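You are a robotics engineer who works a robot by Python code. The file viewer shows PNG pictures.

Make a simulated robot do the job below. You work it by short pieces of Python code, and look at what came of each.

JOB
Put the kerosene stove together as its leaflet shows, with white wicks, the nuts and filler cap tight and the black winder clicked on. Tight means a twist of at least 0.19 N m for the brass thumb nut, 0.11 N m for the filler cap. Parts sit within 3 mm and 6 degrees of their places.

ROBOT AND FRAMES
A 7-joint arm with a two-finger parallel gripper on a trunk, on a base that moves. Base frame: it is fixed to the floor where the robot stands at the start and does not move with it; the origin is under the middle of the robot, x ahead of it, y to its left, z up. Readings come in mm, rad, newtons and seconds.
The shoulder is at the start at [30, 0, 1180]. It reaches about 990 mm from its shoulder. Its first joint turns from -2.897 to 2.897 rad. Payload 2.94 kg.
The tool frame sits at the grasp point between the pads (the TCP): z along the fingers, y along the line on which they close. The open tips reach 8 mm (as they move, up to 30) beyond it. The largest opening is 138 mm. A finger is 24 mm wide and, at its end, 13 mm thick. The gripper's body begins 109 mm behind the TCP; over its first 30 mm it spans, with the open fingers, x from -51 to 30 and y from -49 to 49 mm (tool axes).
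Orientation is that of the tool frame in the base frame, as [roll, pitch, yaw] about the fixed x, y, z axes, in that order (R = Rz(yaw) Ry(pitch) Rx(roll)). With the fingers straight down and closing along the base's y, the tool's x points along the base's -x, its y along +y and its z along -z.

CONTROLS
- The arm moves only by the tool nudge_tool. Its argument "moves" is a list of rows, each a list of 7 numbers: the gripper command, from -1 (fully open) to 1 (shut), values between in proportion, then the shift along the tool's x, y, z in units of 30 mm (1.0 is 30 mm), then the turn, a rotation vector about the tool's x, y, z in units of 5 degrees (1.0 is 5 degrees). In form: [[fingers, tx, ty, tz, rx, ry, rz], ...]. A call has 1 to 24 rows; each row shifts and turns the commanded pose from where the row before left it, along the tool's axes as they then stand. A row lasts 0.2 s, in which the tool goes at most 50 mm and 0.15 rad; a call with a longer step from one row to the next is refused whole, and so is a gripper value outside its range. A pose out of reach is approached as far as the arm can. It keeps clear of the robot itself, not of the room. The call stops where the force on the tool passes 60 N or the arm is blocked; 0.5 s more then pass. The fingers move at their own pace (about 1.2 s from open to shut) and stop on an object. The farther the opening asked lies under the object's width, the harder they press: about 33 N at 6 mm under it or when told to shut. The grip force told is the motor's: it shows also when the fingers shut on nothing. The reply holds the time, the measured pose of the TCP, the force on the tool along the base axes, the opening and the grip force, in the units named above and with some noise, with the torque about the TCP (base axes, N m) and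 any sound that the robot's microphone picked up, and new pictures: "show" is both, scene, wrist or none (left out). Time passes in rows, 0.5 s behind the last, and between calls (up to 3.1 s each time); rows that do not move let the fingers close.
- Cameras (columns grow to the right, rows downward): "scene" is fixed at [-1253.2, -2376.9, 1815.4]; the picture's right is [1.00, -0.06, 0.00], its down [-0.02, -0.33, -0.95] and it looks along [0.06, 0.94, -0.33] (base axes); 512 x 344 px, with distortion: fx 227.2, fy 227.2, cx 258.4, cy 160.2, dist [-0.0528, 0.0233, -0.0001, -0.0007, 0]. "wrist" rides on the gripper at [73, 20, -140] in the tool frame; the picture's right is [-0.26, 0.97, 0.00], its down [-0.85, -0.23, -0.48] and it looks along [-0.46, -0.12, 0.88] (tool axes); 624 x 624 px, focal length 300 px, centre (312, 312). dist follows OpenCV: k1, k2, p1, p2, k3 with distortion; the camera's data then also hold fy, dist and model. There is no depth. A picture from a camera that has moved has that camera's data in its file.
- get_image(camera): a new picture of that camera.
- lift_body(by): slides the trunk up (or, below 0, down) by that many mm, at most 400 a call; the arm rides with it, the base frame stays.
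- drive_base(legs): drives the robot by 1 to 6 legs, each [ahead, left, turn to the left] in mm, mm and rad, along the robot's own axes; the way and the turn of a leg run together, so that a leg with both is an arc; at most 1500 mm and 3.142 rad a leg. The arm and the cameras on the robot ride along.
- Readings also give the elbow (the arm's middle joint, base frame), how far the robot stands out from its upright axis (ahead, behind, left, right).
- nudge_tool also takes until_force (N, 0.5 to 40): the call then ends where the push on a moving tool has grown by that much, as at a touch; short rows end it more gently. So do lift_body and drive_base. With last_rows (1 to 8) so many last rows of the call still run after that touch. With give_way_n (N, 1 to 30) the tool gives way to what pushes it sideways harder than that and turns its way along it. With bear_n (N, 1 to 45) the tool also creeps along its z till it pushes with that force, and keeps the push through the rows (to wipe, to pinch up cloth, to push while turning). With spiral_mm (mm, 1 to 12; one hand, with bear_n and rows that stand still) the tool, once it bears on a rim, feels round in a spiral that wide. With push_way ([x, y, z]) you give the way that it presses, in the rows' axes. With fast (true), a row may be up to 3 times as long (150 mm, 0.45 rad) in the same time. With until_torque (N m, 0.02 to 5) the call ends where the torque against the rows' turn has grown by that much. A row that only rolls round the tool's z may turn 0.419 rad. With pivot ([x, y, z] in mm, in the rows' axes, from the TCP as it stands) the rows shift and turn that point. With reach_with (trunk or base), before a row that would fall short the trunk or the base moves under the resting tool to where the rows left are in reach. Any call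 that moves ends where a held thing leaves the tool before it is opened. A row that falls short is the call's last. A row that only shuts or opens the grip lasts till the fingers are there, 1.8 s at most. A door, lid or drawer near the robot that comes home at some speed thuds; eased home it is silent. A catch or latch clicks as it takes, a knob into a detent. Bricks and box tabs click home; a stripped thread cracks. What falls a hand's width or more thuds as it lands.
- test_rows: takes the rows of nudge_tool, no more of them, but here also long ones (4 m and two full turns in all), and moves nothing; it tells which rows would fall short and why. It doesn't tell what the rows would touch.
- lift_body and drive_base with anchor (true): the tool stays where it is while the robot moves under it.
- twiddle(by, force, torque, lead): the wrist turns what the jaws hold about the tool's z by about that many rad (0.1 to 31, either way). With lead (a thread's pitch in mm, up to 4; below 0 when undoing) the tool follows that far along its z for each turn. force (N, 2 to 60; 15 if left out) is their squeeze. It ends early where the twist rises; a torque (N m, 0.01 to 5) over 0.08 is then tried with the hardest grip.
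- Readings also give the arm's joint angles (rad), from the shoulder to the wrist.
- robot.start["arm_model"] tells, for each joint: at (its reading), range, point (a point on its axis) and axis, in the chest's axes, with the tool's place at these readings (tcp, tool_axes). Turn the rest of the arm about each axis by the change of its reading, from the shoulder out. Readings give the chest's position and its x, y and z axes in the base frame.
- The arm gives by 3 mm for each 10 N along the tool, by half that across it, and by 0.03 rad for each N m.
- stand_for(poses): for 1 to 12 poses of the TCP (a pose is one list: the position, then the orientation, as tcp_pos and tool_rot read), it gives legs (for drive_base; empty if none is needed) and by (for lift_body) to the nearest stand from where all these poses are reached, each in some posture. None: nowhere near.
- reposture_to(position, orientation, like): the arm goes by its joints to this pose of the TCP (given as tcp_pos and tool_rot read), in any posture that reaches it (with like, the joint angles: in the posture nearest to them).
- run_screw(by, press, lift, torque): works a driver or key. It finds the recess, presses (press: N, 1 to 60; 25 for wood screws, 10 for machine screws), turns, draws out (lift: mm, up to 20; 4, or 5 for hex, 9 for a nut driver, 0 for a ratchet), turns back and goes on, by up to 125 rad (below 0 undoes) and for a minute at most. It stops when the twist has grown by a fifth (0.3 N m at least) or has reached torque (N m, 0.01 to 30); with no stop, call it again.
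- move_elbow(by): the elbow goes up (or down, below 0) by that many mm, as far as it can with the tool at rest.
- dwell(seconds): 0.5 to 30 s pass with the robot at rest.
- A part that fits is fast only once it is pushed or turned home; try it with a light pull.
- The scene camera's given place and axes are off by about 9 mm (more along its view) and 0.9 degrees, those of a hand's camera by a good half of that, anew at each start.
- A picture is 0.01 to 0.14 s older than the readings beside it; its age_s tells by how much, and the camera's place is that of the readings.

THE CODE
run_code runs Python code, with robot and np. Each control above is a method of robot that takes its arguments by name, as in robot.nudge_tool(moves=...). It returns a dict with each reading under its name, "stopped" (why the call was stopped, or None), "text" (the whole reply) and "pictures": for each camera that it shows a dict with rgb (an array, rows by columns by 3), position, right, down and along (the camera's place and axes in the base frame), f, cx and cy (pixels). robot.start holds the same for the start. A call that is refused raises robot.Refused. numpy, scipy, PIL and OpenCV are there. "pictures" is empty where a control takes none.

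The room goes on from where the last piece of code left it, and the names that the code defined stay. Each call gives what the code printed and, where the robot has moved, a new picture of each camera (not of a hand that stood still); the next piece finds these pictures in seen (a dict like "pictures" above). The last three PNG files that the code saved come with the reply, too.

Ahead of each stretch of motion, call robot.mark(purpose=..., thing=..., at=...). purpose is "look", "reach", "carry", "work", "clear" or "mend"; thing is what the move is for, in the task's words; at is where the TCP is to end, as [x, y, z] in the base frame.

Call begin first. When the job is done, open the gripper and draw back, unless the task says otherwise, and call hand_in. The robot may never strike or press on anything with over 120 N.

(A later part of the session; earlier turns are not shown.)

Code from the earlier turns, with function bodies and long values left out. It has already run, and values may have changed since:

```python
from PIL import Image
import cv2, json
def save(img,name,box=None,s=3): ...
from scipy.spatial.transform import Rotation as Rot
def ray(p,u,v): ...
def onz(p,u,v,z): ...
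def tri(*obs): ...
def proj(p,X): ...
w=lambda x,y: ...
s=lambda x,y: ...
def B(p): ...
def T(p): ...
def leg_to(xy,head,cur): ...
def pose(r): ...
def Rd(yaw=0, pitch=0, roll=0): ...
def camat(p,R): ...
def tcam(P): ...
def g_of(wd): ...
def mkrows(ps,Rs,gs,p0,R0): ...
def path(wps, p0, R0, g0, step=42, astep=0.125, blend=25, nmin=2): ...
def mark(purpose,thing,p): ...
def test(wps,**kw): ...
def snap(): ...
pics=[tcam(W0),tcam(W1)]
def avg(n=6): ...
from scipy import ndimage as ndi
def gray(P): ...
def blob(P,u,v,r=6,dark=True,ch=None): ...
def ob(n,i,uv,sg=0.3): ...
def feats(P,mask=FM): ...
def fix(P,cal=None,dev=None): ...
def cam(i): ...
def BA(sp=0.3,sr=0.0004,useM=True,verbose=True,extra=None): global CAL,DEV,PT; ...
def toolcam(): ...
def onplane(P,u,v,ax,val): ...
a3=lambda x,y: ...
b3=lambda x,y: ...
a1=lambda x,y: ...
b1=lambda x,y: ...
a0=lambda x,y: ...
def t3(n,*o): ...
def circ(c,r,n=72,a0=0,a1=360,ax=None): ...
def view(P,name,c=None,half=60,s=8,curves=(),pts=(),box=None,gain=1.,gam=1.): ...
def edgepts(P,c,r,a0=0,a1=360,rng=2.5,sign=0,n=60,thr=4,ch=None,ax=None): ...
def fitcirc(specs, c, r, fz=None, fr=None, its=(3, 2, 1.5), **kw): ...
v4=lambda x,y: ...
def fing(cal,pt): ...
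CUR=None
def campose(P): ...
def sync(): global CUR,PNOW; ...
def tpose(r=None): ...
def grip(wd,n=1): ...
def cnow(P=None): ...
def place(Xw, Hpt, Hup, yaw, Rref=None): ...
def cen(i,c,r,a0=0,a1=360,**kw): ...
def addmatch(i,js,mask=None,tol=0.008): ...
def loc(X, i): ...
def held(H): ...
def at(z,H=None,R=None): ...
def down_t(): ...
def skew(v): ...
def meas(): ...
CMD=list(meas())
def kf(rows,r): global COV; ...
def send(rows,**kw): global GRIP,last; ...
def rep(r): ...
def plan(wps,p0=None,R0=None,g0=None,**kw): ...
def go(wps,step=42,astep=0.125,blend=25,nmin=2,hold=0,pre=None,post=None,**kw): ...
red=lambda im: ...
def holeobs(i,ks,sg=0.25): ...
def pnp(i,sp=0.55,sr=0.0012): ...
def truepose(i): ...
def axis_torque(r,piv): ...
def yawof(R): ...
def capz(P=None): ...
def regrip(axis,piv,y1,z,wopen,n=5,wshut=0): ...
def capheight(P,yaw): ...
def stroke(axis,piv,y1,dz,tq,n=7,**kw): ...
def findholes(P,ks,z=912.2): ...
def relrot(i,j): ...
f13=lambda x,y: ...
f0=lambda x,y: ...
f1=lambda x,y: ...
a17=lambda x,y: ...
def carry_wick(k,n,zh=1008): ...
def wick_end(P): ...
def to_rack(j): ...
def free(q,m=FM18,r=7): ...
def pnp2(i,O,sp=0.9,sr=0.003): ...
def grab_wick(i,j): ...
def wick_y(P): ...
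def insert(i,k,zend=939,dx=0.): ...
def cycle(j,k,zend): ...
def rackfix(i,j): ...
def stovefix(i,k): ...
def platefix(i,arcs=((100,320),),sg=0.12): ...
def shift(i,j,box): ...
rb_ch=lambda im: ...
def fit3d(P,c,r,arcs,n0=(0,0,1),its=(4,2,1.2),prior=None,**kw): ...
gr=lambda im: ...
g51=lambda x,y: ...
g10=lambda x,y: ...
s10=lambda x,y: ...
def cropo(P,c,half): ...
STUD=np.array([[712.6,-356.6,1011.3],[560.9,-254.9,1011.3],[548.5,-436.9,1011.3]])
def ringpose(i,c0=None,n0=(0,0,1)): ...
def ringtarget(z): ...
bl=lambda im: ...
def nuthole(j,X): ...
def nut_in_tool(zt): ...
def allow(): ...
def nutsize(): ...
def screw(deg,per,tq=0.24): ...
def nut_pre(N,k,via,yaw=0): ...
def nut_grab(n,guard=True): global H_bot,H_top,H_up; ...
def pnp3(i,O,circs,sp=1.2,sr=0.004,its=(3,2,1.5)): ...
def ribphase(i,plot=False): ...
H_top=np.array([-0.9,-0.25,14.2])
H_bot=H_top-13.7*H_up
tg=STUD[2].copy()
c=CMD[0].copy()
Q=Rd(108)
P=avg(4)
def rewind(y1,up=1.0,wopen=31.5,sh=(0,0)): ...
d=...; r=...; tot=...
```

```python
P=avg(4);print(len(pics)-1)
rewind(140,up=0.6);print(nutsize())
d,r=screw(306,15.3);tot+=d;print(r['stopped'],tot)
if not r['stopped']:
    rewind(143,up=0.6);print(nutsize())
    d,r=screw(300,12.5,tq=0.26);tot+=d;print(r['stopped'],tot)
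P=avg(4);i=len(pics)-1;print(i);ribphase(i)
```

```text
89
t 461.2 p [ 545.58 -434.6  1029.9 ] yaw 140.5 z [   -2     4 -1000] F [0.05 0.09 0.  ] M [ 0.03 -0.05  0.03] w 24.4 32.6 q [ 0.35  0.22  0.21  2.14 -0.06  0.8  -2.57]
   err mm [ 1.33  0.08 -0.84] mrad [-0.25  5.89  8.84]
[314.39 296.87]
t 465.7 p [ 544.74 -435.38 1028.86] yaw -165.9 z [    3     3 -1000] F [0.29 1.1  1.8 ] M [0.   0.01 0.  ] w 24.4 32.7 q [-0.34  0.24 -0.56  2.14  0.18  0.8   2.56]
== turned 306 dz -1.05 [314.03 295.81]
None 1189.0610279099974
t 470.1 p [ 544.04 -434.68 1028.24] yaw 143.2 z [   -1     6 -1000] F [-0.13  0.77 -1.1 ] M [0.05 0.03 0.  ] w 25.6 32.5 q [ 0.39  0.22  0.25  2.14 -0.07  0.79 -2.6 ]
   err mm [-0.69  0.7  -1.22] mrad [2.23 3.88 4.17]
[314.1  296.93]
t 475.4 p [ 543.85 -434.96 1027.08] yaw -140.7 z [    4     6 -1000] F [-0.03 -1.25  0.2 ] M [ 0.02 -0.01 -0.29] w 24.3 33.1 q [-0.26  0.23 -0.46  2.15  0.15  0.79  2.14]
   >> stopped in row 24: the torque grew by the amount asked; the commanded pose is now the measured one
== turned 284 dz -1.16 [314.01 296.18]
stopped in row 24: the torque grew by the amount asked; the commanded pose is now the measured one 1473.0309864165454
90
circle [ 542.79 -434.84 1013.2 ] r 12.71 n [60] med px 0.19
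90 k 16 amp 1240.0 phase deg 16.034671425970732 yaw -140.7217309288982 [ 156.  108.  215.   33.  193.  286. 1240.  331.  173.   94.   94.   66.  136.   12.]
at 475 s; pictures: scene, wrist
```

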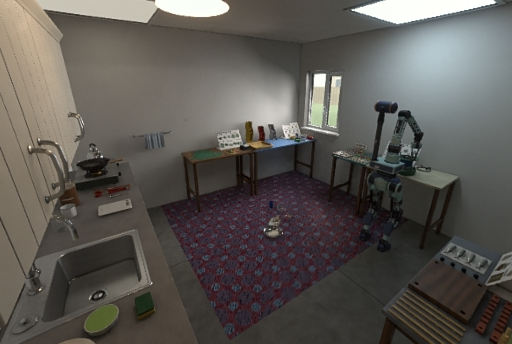

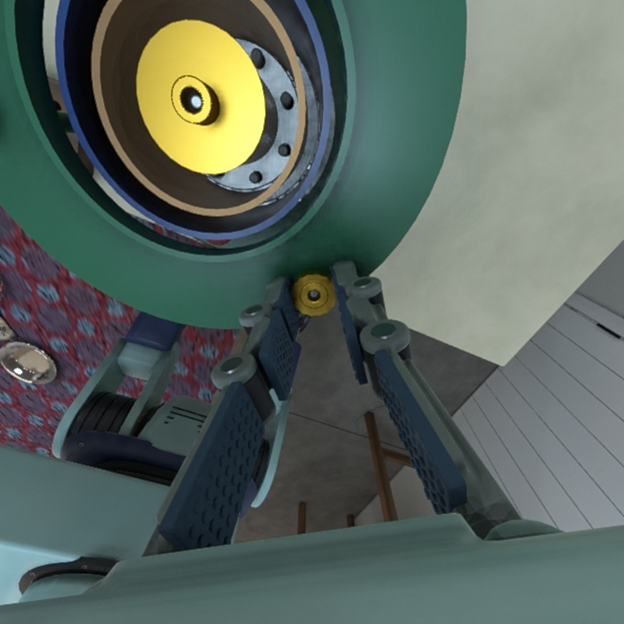

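```python
r=send([[1,0,0,0,0,0,0.1]]*8,until_torque=0.57)
print(r['stopped']);
P=avg(4);i=len(pics)-1;print(i);ribphase(i)
print([l for l in r['text'].split('\n') if 'torque' in l or 'sound' in l or 'hear' in l])
```

```text
t 478.4 p [ 544.27 -434.36 1026.72] yaw -143.6 z [    4     4 -1000] F [-0.13 -1.43 -0.3 ] M [0.   0.02 0.3 ] w 24.9 33.0 q [-0.26  0.23 -0.47  2.15  0.16  0.79  2.19]
   err mm [ 0.42  0.6  -0.36] mrad [-2.04 -0.69 19.32]
None
91
circle [ 543.45 -433.81 1013.2 ] r 12.68 n [60] med px 0.25
91 k 16 amp 1246.0 phase deg 14.88131543871269 yaw -143.69952071421093 [ 100.  211.   89.  237.  291.  225. 1246.  314.  129.   47.  210.   36.  138.   69.]
['torque: [-0.01, 0.02, 0.3]']
at 478 s; pictures: scene, wrist
```

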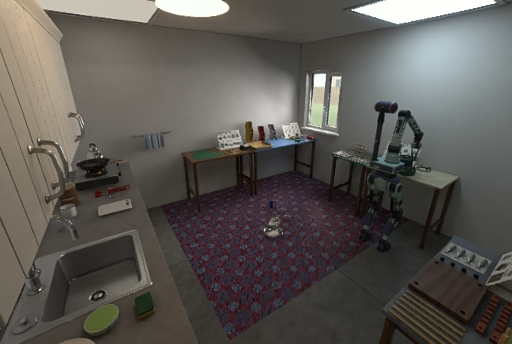

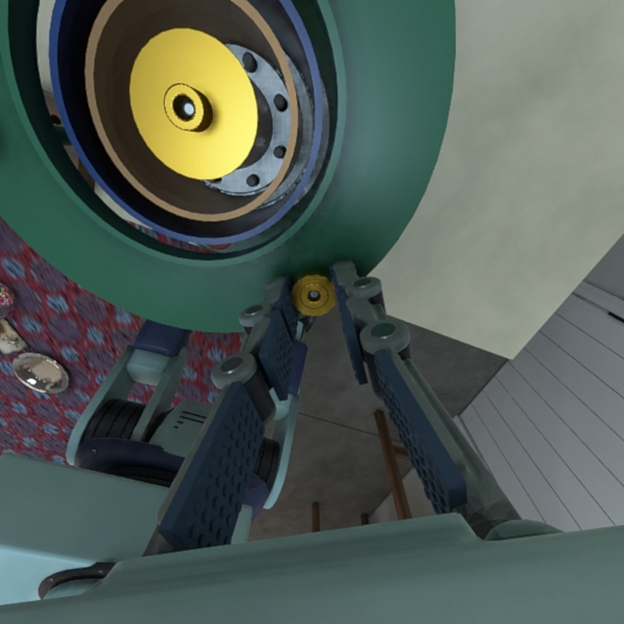

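```python
view(cam(76),'a.png',box=(25,55,215,235),s=6,gam=0.6)
view(cam(82),'b.png',box=(370,0,580,130),s=6,gam=0.6)
view(cam(81),'c.png',box=(380,0,590,135),s=6,gam=0.6)
```

```text
a.png box (25, 55, 215, 235) s 6
b.png box (370, 0, 580, 130) s 6
c.png box (380, 0, 590, 135) s 6
at 478 s; pictures: a.png, b.png, c.png
```

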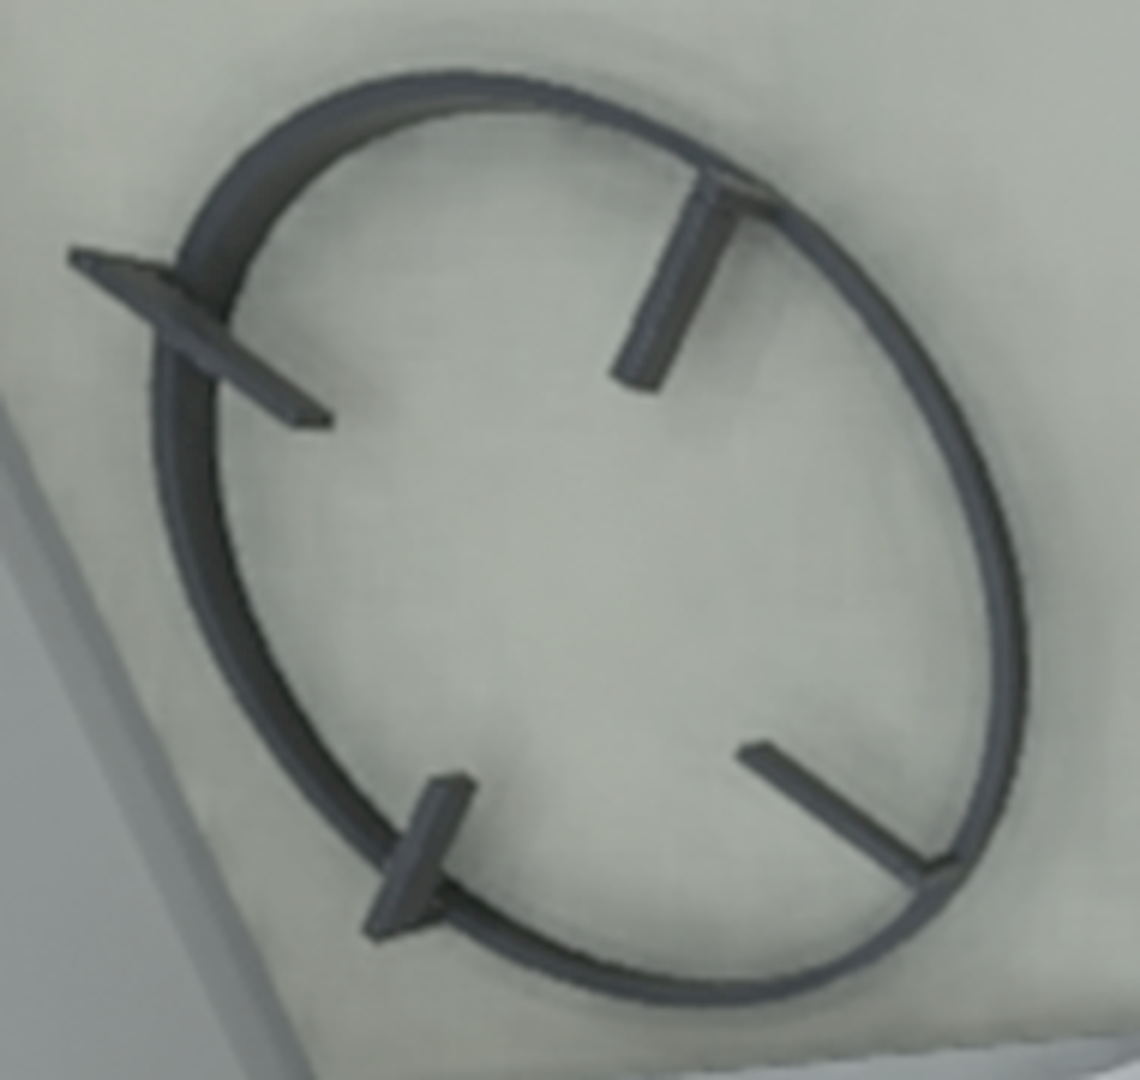

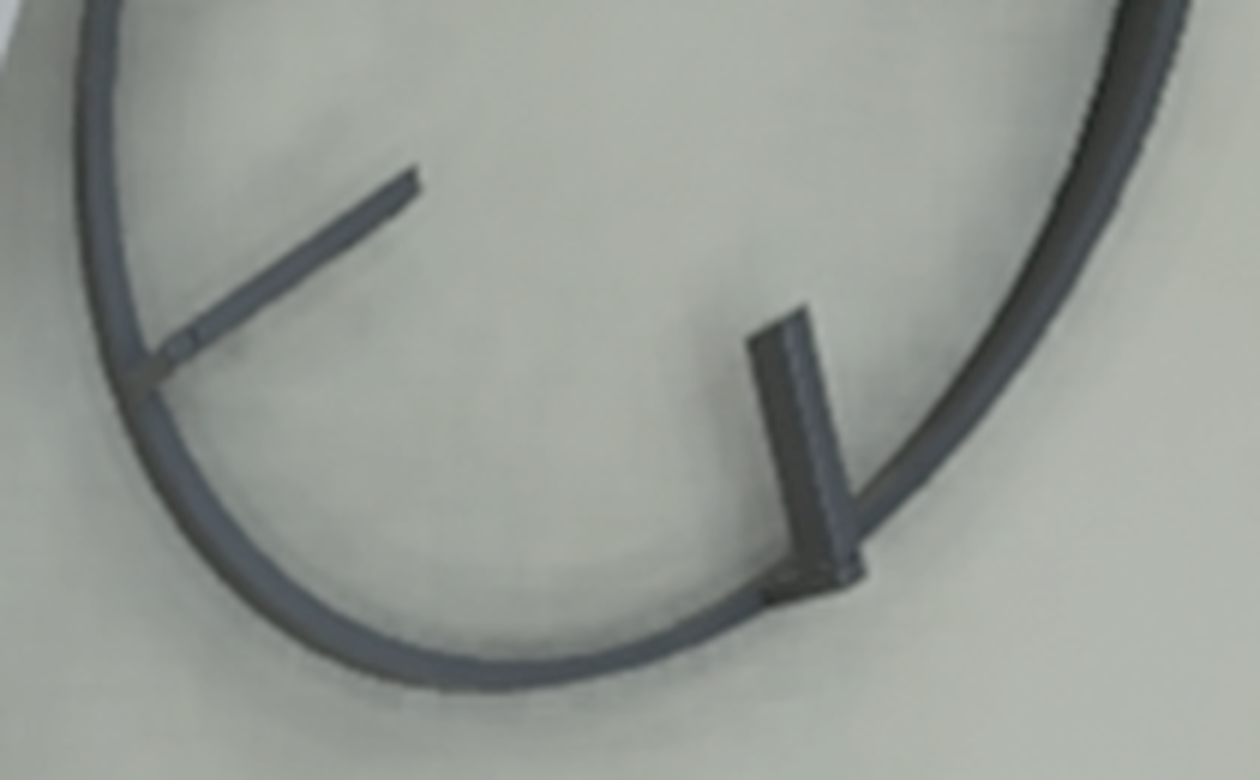

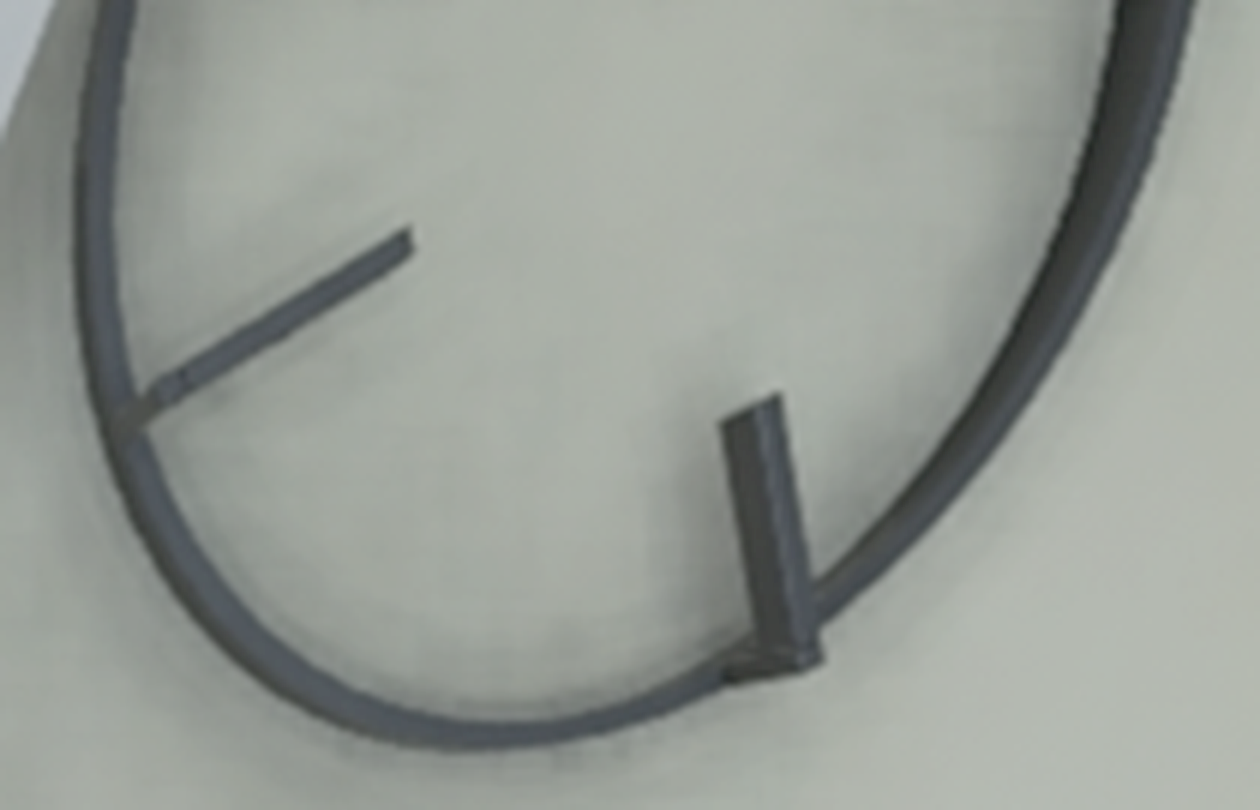

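```python
def ps_faces(g):
    # g: ri,ro,h,H,hf,rf,w,rpi,rpo ; support frame: origin at hoop bottom centre
    ri,ro,h,H,hf,rf,w,rpi,rpo=g;F=[]
    a=np.linspace(0,2*np.pi,73);cs=np.c_[np.cos(a),np.sin(a)]
    for k in range(72):
        F.append([[*(r*cs[k+j]),z] for r in(ri,ro) for j in(0,1) for z in(0,h)])
    for k in range(4):
        e=np.array([np.cos(k*np.pi/2),np.sin(k*np.pi/2)]);t=np.array([-e[1],e[0]])
        F.append([[*(r*e+s*t*w/2),z] for r in(rpi,rpo) for s in(-1,1) for z in(h,H)])
        F.append([[*(r*e+s*t*w/2),z] for r in(rf,rpo) for s in(-1,1) for z in(H-hf,H)])
    return np.array(F)
def ps_render(P,F,c,R,box,S=6):
    X=F.reshape(-1,3)@R.T+c;q=((proj(P,X)-box[:2])*S-.5).reshape(-1,8,2)
    im=np.zeros(((box[3]-box[1])*S,(box[2]-box[0])*S),np.uint8)
    for pl in q:
        hull=cv2.convexHull((pl*16).round().astype(np.int32));cv2.fillConvexPoly(im,hull,255,cv2.LINE_8,4)
    im=cv2.resize(im.astype(np.float32)/255,(box[2]-box[0],box[3]-box[1]),interpolation=cv2.INTER_AREA)
    return ndi.gaussian_filter(im,0.7)
Rz_=lambda a:Rot.from_euler('z',a,degrees=True).as_matrix()
P=cam(76)
for uv in [(25+745/6,55+755/6),(25+625/6,55+375/6),(25+300/6,55+420/6),(25+442/6,55+782/6),(25+918/6,55+885/6),(25+708/6,55+172/6),(25+75/6,55+256/6),(25+375/6,55+932/6)]:
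    print(onz(P,*uv,840).round(1))
P=cam(82)
for uv in [(370+418/6,178/6),(370+796/6,310/6),(370+170/6,355/6),(370+855/6,575/6)]: print(onz(P,*uv,840).round(1))
```

```text
[ 889.6 -417.8  840. ]
[ 888.9 -476.6  840. ]
[ 946.6 -475.9  840. ]
[ 947.2 -418.8  840. ]
[ 864.9 -392.6  840. ]
[ 865.  -501.8  840. ]
[ 972.7 -501.4  840. ]
[ 971.6 -394.4  840. ]
[ 886.8 -416.9  840. ]
[ 886.6 -474.   840. ]
[ 861.2 -391.2  840. ]
[ 861.6 -498.6  840. ]
at 478 s; pictures: none, as the robot has not moved
```

```python
def darkmask(P,box):
    g=P['rgb'][box[1]:box[3],box[0]:box[2]].astype(float).mean(2)
    bg=ndi.gaussian_filter(ndi.grey_closing(g,size=(17,17)),2);fg=0.24*bg
    return np.clip(((bg-g)/(bg-fg)-0.12)/0.78,0,1)
def ps_fit(idx,g0,c0,th0,free_g=True):
    D=[]
    for j in idx:
        P=cam(j);q=proj(P,ps_faces(g0).reshape(-1,3)@Rz_(th0).T+c0)
        box=np.r_[np.clip(q.min(0)-10,0,624),np.clip(q.max(0)+10,0,624)].astype(int)
        m=darkmask(P,box);W=ndi.binary_dilation(ps_render(P,ps_faces(g0),c0,Rz_(th0),box)>0.2,iterations=4)
        D.append((j,box,m,W))
    def unpack(x): return (x[:9] if free_g else g0),x[9:12],x[12],x[13:].reshape(-1,3)
    def res(x):
        g,c,th,dv=unpack(x);F=ps_faces(g);out=[(x[:9]-g0)*0.15,[(c[2]-c0[2])*1.0],dv.ravel()*0.8]
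        for (j,box,m,W),d in zip(D,dv):
            out.append((ps_render(cam(j),F,c+d,Rz_(th),box)-m)[W])
        return np.concatenate(out)
    x=np.r_[g0,c0,th0,np.zeros(3*len(idx))]
    for it in range(9):
        r0=res(x);J=np.stack([(res(x+e*0.3)-res(x-e*0.3))/0.6 for e in np.eye(len(x))],1)
        wt=1/np.sqrt(1+(r0/0.4)**2);wt[:10+3*len(idx)]=1
        dx=-np.linalg.lstsq(J*wt[:,None],r0*wt,rcond=None)[0];x=x+dx
        if abs(dx).max()<0.05:break
    g,c,th,dv=unpack(x);print('g',np.round(g,2),'c',c.round(2),'th %.2f'%th,'\n',dv.round(1),'rms',res(x).std(),it)
    return g,c,th,dv,D
import time;t0=time.time()
g0=np.array([72.5,76.5,11,34,9,40,3,72.5,77.])
gP,cP,thP,dv,D=ps_fit([76,77,81],g0,np.array([917.,-446.5,806]),45.)
print(time.time()-t0)
ims=[]
for (j,box,m,W),d in zip(D,dv):
    r_=ps_render(cam(j),ps_faces(gP),cP+d,Rz_(thP),box);im=np.zeros((220,230,3));im[:m.shape[0],:m.shape[1]]=np.dstack([m,r_,r_])[:220,:230];ims.append(im)
Image.fromarray((np.hstack(ims)*255).astype(np.uint8)).resize((230*3*3,660),0).save('a.png')
```

```text
g [73.15 76.58 11.55 32.95 10.27 40.51  3.06 72.59 76.52] c [ 917.54 -446.87  806.5 ] th 44.67 
 [[ 1.3 -0.5  1.1]
 [ 1.2  0.2  0.4]
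 [-2.5  0.3 -0.6]] rms 0.08955601792643306 5
6.791892766952515
at 478 s; pictures: none, as the robot has not moved
```

```python
cP0=np.array([916.5,-446.8,806.3]);e=np.array([np.cos(np.radians(thP)),np.sin(np.radians(thP)),0]);tn=np.array([-e[1],e[0],0])
def finpose(lean,up=0):
    R=Rot.from_rotvec(-tn*np.radians(lean)).as_matrix()@Rd(thP-180)
    X=cP0-53*e+[0,0,28]     # middle of the gripped part of the fin
    return X-R[:,2]*(13+up),R
for lean in (0,6,10,14):
    p,R=finpose(lean);ph,_=finpose(lean,55)
    print(lean,p.round(1),R[:,2].round(2),'cam',(p+R@[73,20,-140]).round())
    c=CMD[0];test([(c+[0,0,34],CMD[1],g_of(33)),([720,-490,1055],R,g_of(30)),(ph,R,g_of(24)),(p,R,g_of(24))])
```

```text
0 [ 878.8 -484.1  847.3] [ 0.  0. -1.] cam [ 945. -447.  987.]
would fall short: row 11, 12 (row 11: the arm is stretched; short by 5.0 mm and 0.0 rad; no clear posture reaches the last pose from here; it does with the base 100.0 mm ahead and 0.0 to the left; it does with the tool turned by [0.122, -0.227, 0.0] rad about the base axes; with reach_with the robot looks for a place from which the rows are in reach)
6 [ 877.8 -485.   847.2] [ 0.07  0.07 -0.99] cam [ 933. -458.  994.]
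every row is in reach
10 [ 877.2 -485.6  847.1] [ 0.12  0.12 -0.98] cam [ 925. -466.  998.]
every row is in reach
14 [ 876.6 -486.3  846.9] [ 0.17  0.17 -0.97] cam [ 917. -475. 1000.]
every row is in reach
at 478 s; pictures: scene, wrist
```

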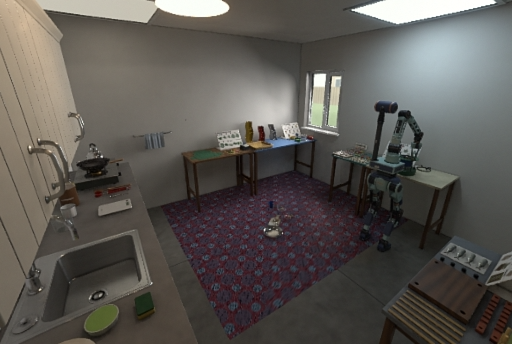

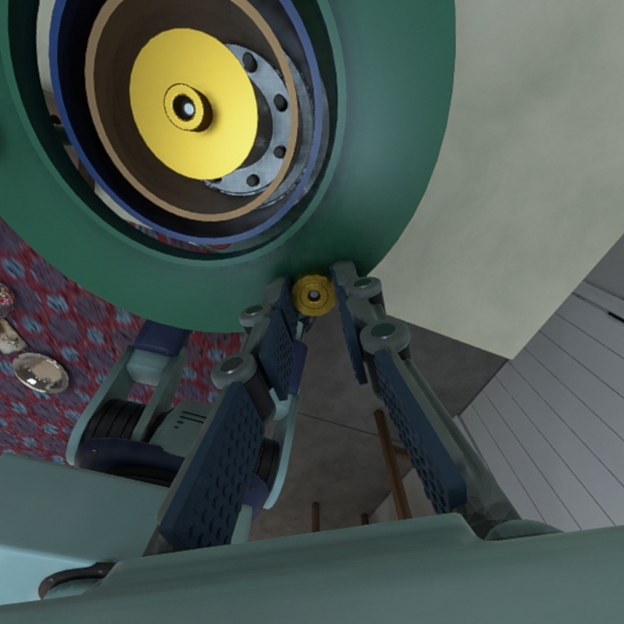

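```python
c=CMD[0].copy();Rn=CMD[1].copy();pG,RG=finpose(10);ph,_=finpose(10,50)
Rm=Rot.from_rotvec(0.5*Rot.from_matrix(RG@Rn.T).as_rotvec()).as_matrix()@Rn
wps=[(c+[0,0,34],Rn,g_of(33)),([715,-485,1052],Rm,g_of(30)),(ph+[-22,-6,60],RG,g_of(25)),(ph,RG,g_of(24))]
test(wps)
mark('clear','brass thumb nut 3',c+[0,0,34]);grip(32)
mark('reach','pan support',pG)
go(wps,step=36,blend=25)
P=avg(5);i=len(pics)-1;print(i,'bias',CUR[0]-CMD[0])
g_,c_,th_,dv,D=ps_fit([i],gP,cP0,thP,free_g=False)
view(fix(P),'a.png',box=(130,10,530,380),s=3,gam=0.7,curves=[circ(c_+dv[0]+[0,0,gP[2]],gP[1]),circ(c_+dv[0]+[0,0,gP[2]],gP[0])])
```

```text
every row is in reach
t 478.9 p [ 544.39 -435.09 1026.85] yaw -144.1 z [    6     5 -1000] F [0.03 0.45 0.1 ] M [ 0.04 -0.02  0.  ] w 31.6 0.1 q [-0.26  0.23 -0.47  2.15  0.16  0.79  2.2 ]
   >> mean force: [-0.06, -0.25, 0.19]
   err mm [ 0.33 -0.44 -0.05] mrad [ 0.29 -1.73  1.34]
t 482.4 p [ 870.48 -491.27  896.07] yaw -135.3 z [ 121  120 -985] F [-0.2   0.46  0.4 ] M [0.   0.01 0.02] w 24.2 0.0 q [ 0.11  1.24 -0.29  0.74  0.47  1.12  1.96]
   err mm [-0.55  0.48 -0.28] mrad [-2.29  2.6  -0.05]
92 bias [-0.4   0.4   0.35]
g [73.15 76.58 11.55 32.95 10.27 40.51  3.06 72.59 76.52] c [ 916.42 -446.56  805.88] th 44.84 
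 [[-0.   0.  -0.7]] rms 0.2303816560535455 2
a.png box (130, 10, 530, 380) s 3
at 482 s; pictures: scene, wrist, a.png
```

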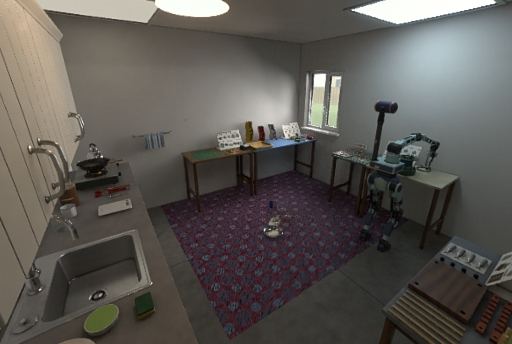

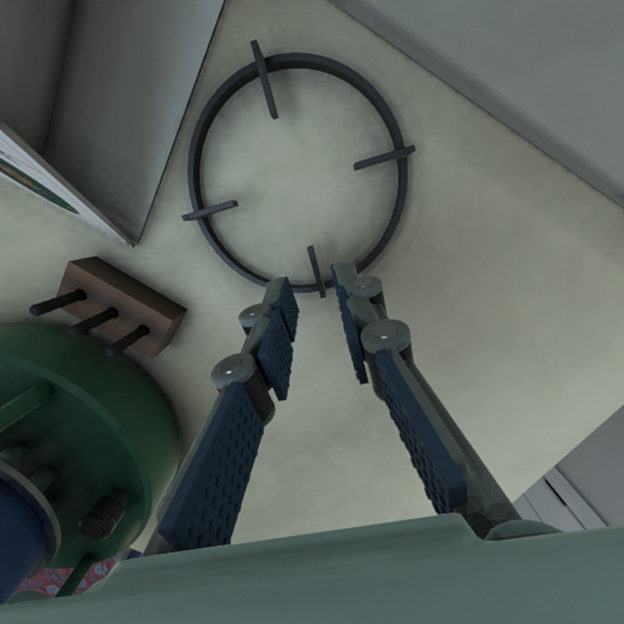

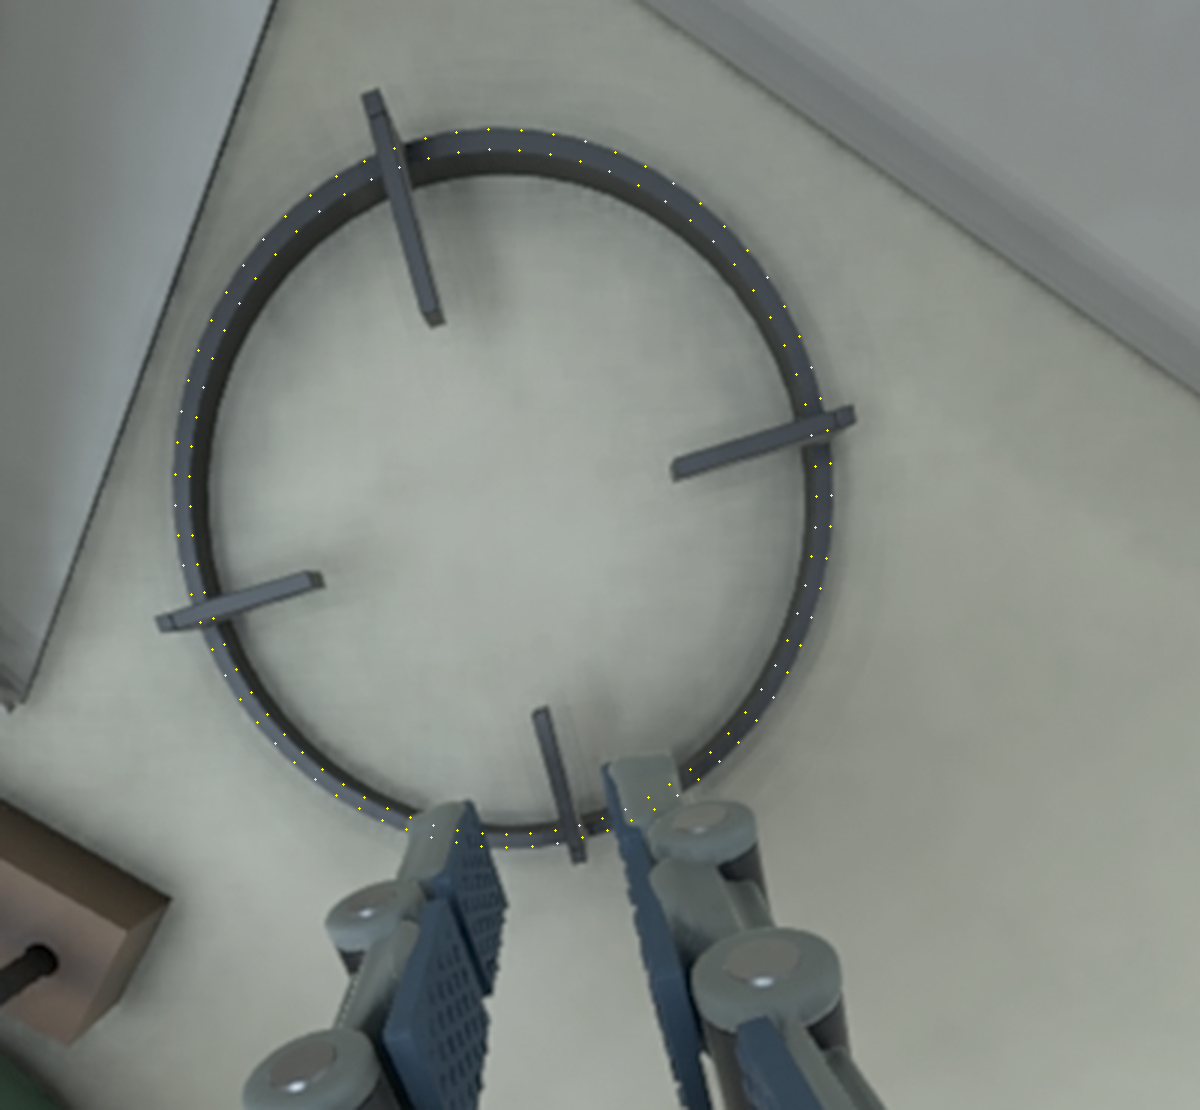

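```python
cP0=np.array([916.4,-446.6,805.8]);b=(CUR[0]-CMD[0])*[1,1,0]
pG,RG=finpose(10)
go([(pG-b,RG,g_of(14))],step=13)
P=avg(3);i=len(pics)-1;print(i,'bias',CUR[0]-CMD[0])
g_,c_,th_,dv,D=ps_fit([i],gP,cP0,thP,free_g=False)
pp,RR=campose(pics[i]);print('fin mid in tool',RR.T@(c_+dv[0]-53*e+[0,0,28]-pp))
```

```text
t 483.8 p [ 877.07 -485.4   846.08] yaw -135.3 z [ 119  121 -986] F [ 0.33 -1.23 -1.3 ] M [ 0.    0.02 -0.01] w 14.5 0.0 q [ 0.12  1.36 -0.28  0.64  0.47  1.09  1.98]
   err mm [-0.43  0.45 -0.52] mrad [-1.47  4.59  0.15]
93 bias [-0.06  0.02 -0.35]
g [73.15 76.58 11.55 32.95 10.27 40.51  3.06 72.59 76.52] c [ 916.4  -446.2   805.17] th 44.74 
 [[-0. -0. -1.]] rms 0.34279051880698147 3
fin mid in tool [ 0.24 -0.54 14.01]
at 484 s; pictures: scene, wrist
```

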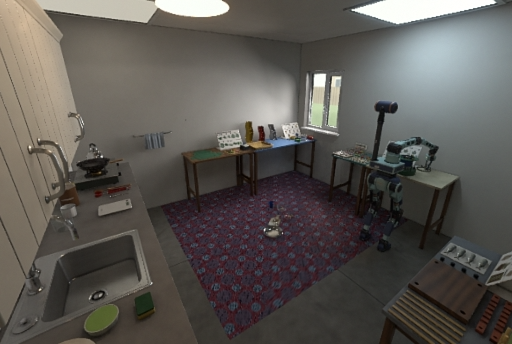

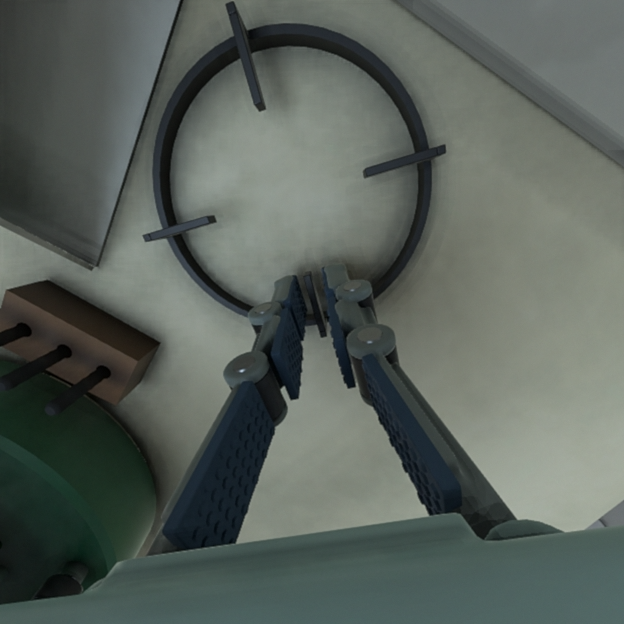

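```python
grip(0)
P=avg(4);i=len(pics)-1;print(i)
def fingermask(P):
    m=np.zeros((624,624),np.uint8)
    cv2.fillPoly(m,[np.array([[272,258],[348,250],[385,300],[470,520],[160,560],[240,320]])],1);return m>0
def hoop_in_hand(j,c0,R0,bgdark=False):
    # full 6-dof fit of the support, returned in the tool frame
    P=fix(pics[j]);pp,RR=campose(pics[j]);F=ps_faces(gP)
    q=proj(P,F.reshape(-1,3)@R0.T+c0);box=np.r_[np.clip(q.min(0)-12,0,624),np.clip(q.max(0)+12,0,624)].astype(int)
    g=P['rgb'][box[1]:box[3],box[0]:box[2]].astype(float).mean(2)
    bg=ndi.gaussian_filter(ndi.grey_closing(g,size=(31,31)),2);m=np.clip(((bg-g)/(0.72*bg)-0.15)/0.7,0,1)
    W=ndi.binary_dilation(ps_render(P,F,c0,R0,box)>0.2,iterations=4)&~fingermask(P)[box[1]:box[3],box[0]:box[2]]
    f=lambda x:(ps_render(P,F,c0+x[:3],Rot.from_rotvec(x[3:]*0.01).as_matrix()@R0,box)-m)[W]
    x=np.zeros(6)
    for it in range(12):
        r0=f(x);J=np.stack([(f(x+e_*0.25)-f(x-e_*0.25))/0.5 for e_ in np.eye(6)],1);wt=1/np.sqrt(1+(r0/0.3)**2)
        dx=-np.linalg.lstsq(J*wt[:,None],r0*wt,rcond=None)[0];x+=dx
        if abs(dx).max()<0.02:break
    c=c0+x[:3];R=Rot.from_rotvec(x[3:]*0.01).as_matrix()@R0
    print(j,'c',c.round(2),'up',R[:,2].round(4),'ang %.2f'%np.degrees(np.arctan2(R[1,0],R[0,0])),'rms %.3f'%f(x).std())
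    return RR.T@(c-pp),RR.T@R
Hc,HR=hoop_in_hand(i,cP0,Rz_(thP));print(Hc,HR[:,2])
```

```text
t 484.6 p [ 877.09 -485.32  846.17] yaw -135.3 z [ 119  121 -986] F [0.94 0.03 0.5 ] M [-0.02  0.01  0.  ] w 4.0 31.0 q [ 0.12  1.36 -0.28  0.64  0.47  1.09  1.98]
   >> mean force: [-0.09, 0.0, -0.13]
   err mm [-0.21  0.41 -0.14] mrad [-1.1   3.36  0.13]
94
94 c [ 916.4  -446.51  805.34] up [-0.    0.01  1.  ] ang 44.79 rms 0.192
[47.59 -0.21 49.57] [ 0.17 -0.01 -0.98]
at 485 s; pictures: scene, wrist
```

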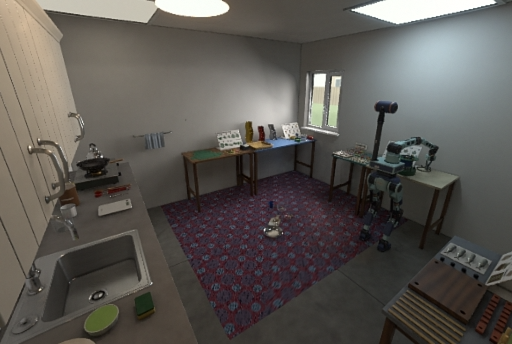

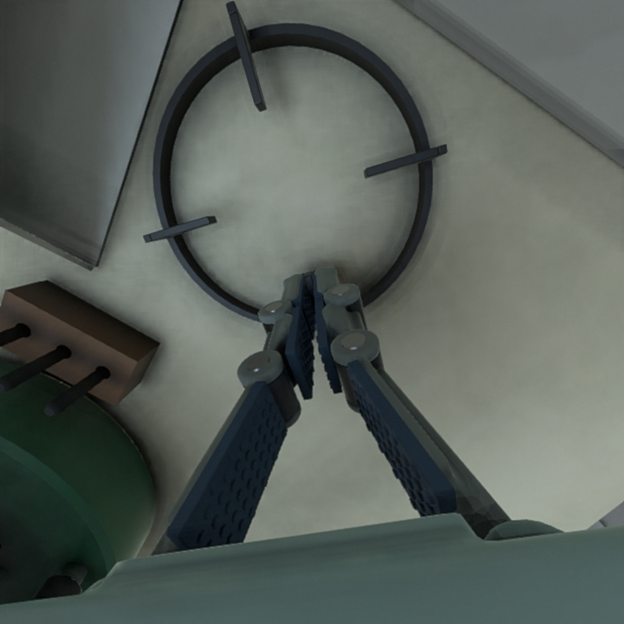

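```python
view(pics[83],'a.png',box=(195,15,305,110),s=10,gam=0.6)
view(pics[79],'b.png',box=(130,150,220,230),s=12,gam=0.6)
view(pics[80],'c.png',box=(60,0,310,110),s=6,gam=0.6)
```

```text
a.png box (195, 15, 305, 110) s 10
b.png box (130, 150, 220, 230) s 12
c.png box (60, 0, 310, 110) s 6
at 485 s; pictures: a.png, b.png, c.png
```

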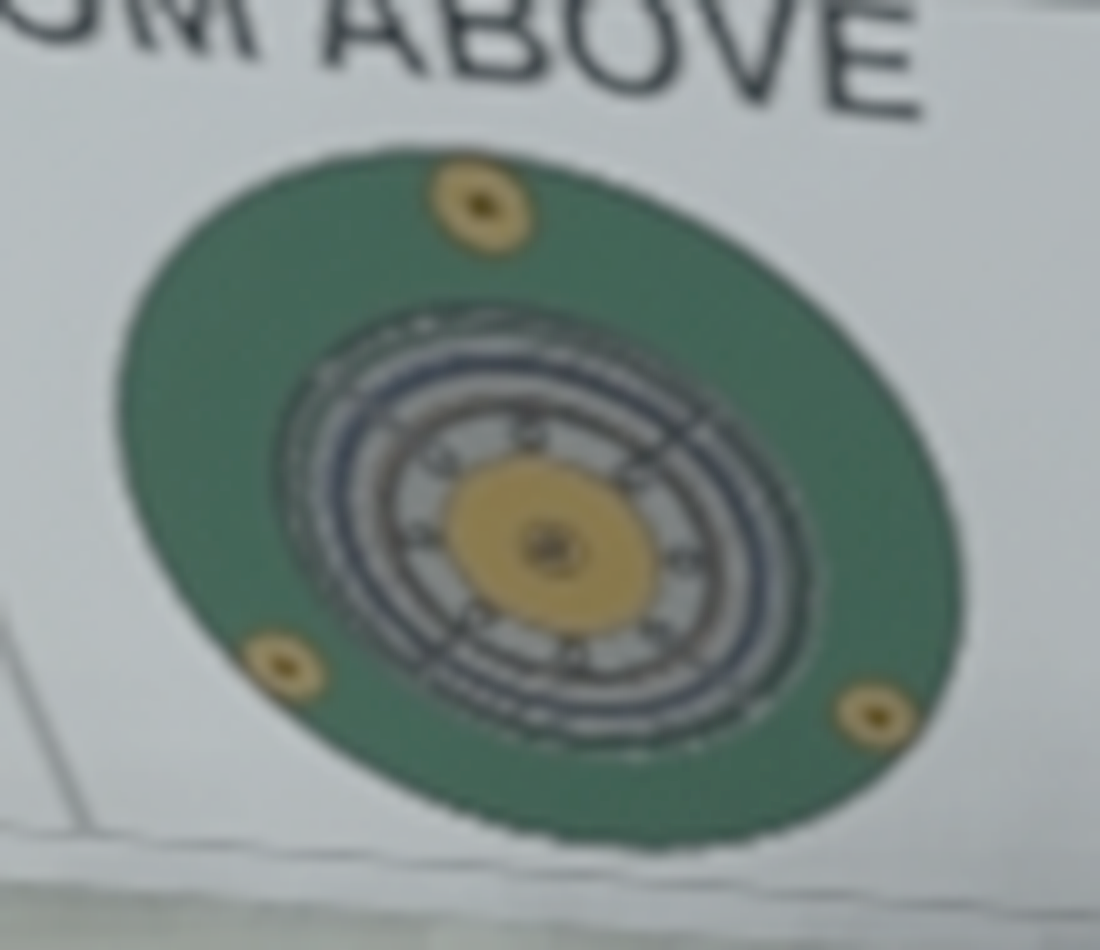

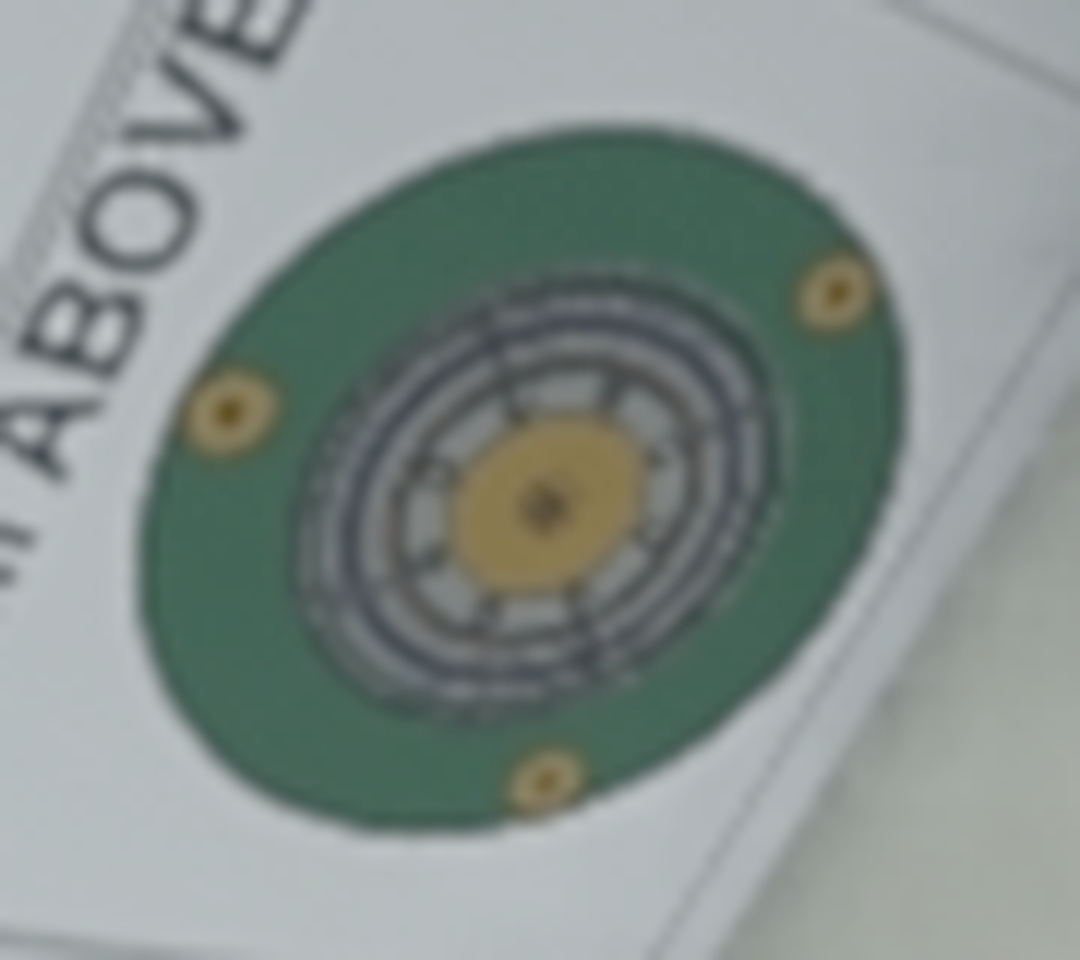

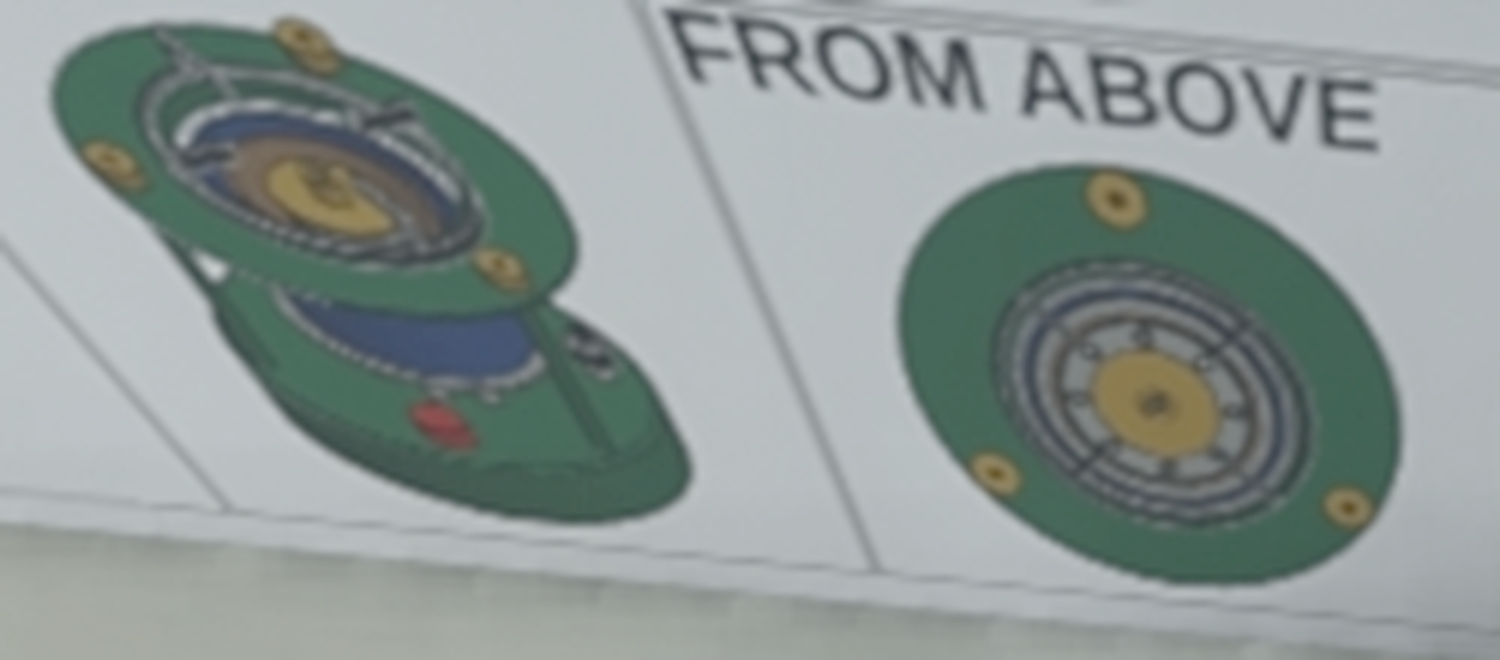

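```python
Cn=np.array([605.4,-346.8]);thT=40.0
pp,RR=campose(pics[94]);HR=RR.T@Rz_(44.79);Hc=RR.T@(np.array([916.4,-446.51,805.5])-pp)
def sp(c,th):
    R=Rz_(th)@HR.T;return np.array(c,float)-R@Hc,R
wps=[(*sp([912,-450,870],44.8),1),(*sp([835,-455,1020],44),1),(*sp([720,-410,1052],42),1),(*sp([*Cn,1040],thT),1),(*sp([*Cn,1021],thT),1)]
test(wps);print(len(plan(wps,step=32,blend=22)))
mark('carry','pan support',sp([*Cn,999.5],thT)[0])
go(wps,step=32,blend=22)
P=avg(6);i=len(pics)-1;print(i,'bias',CUR[0]-CMD[0])
view(fix(P),'a.png',box=(110,0,490,380),s=3,gam=0.6)
```

```text
every row is in reach
18
t 488.6 p [ 563.03 -383.46 1060.91] yaw -140.2 z [ 124  110 -986] F [ 0.68  0.18 -2.4 ] M [-0.07  0.08  0.01] w 4.0 30.9 q [-0.24  0.12 -0.37  2.17  0.25  0.76  2.15]
   err mm [-0.06 -0.95 -0.62] mrad [-1.23  6.   -0.36]
95 bias [ 0.54 -0.11 -0.66]
a.png box (110, 0, 490, 380) s 3
at 489 s; pictures: scene, wrist, a.png
```

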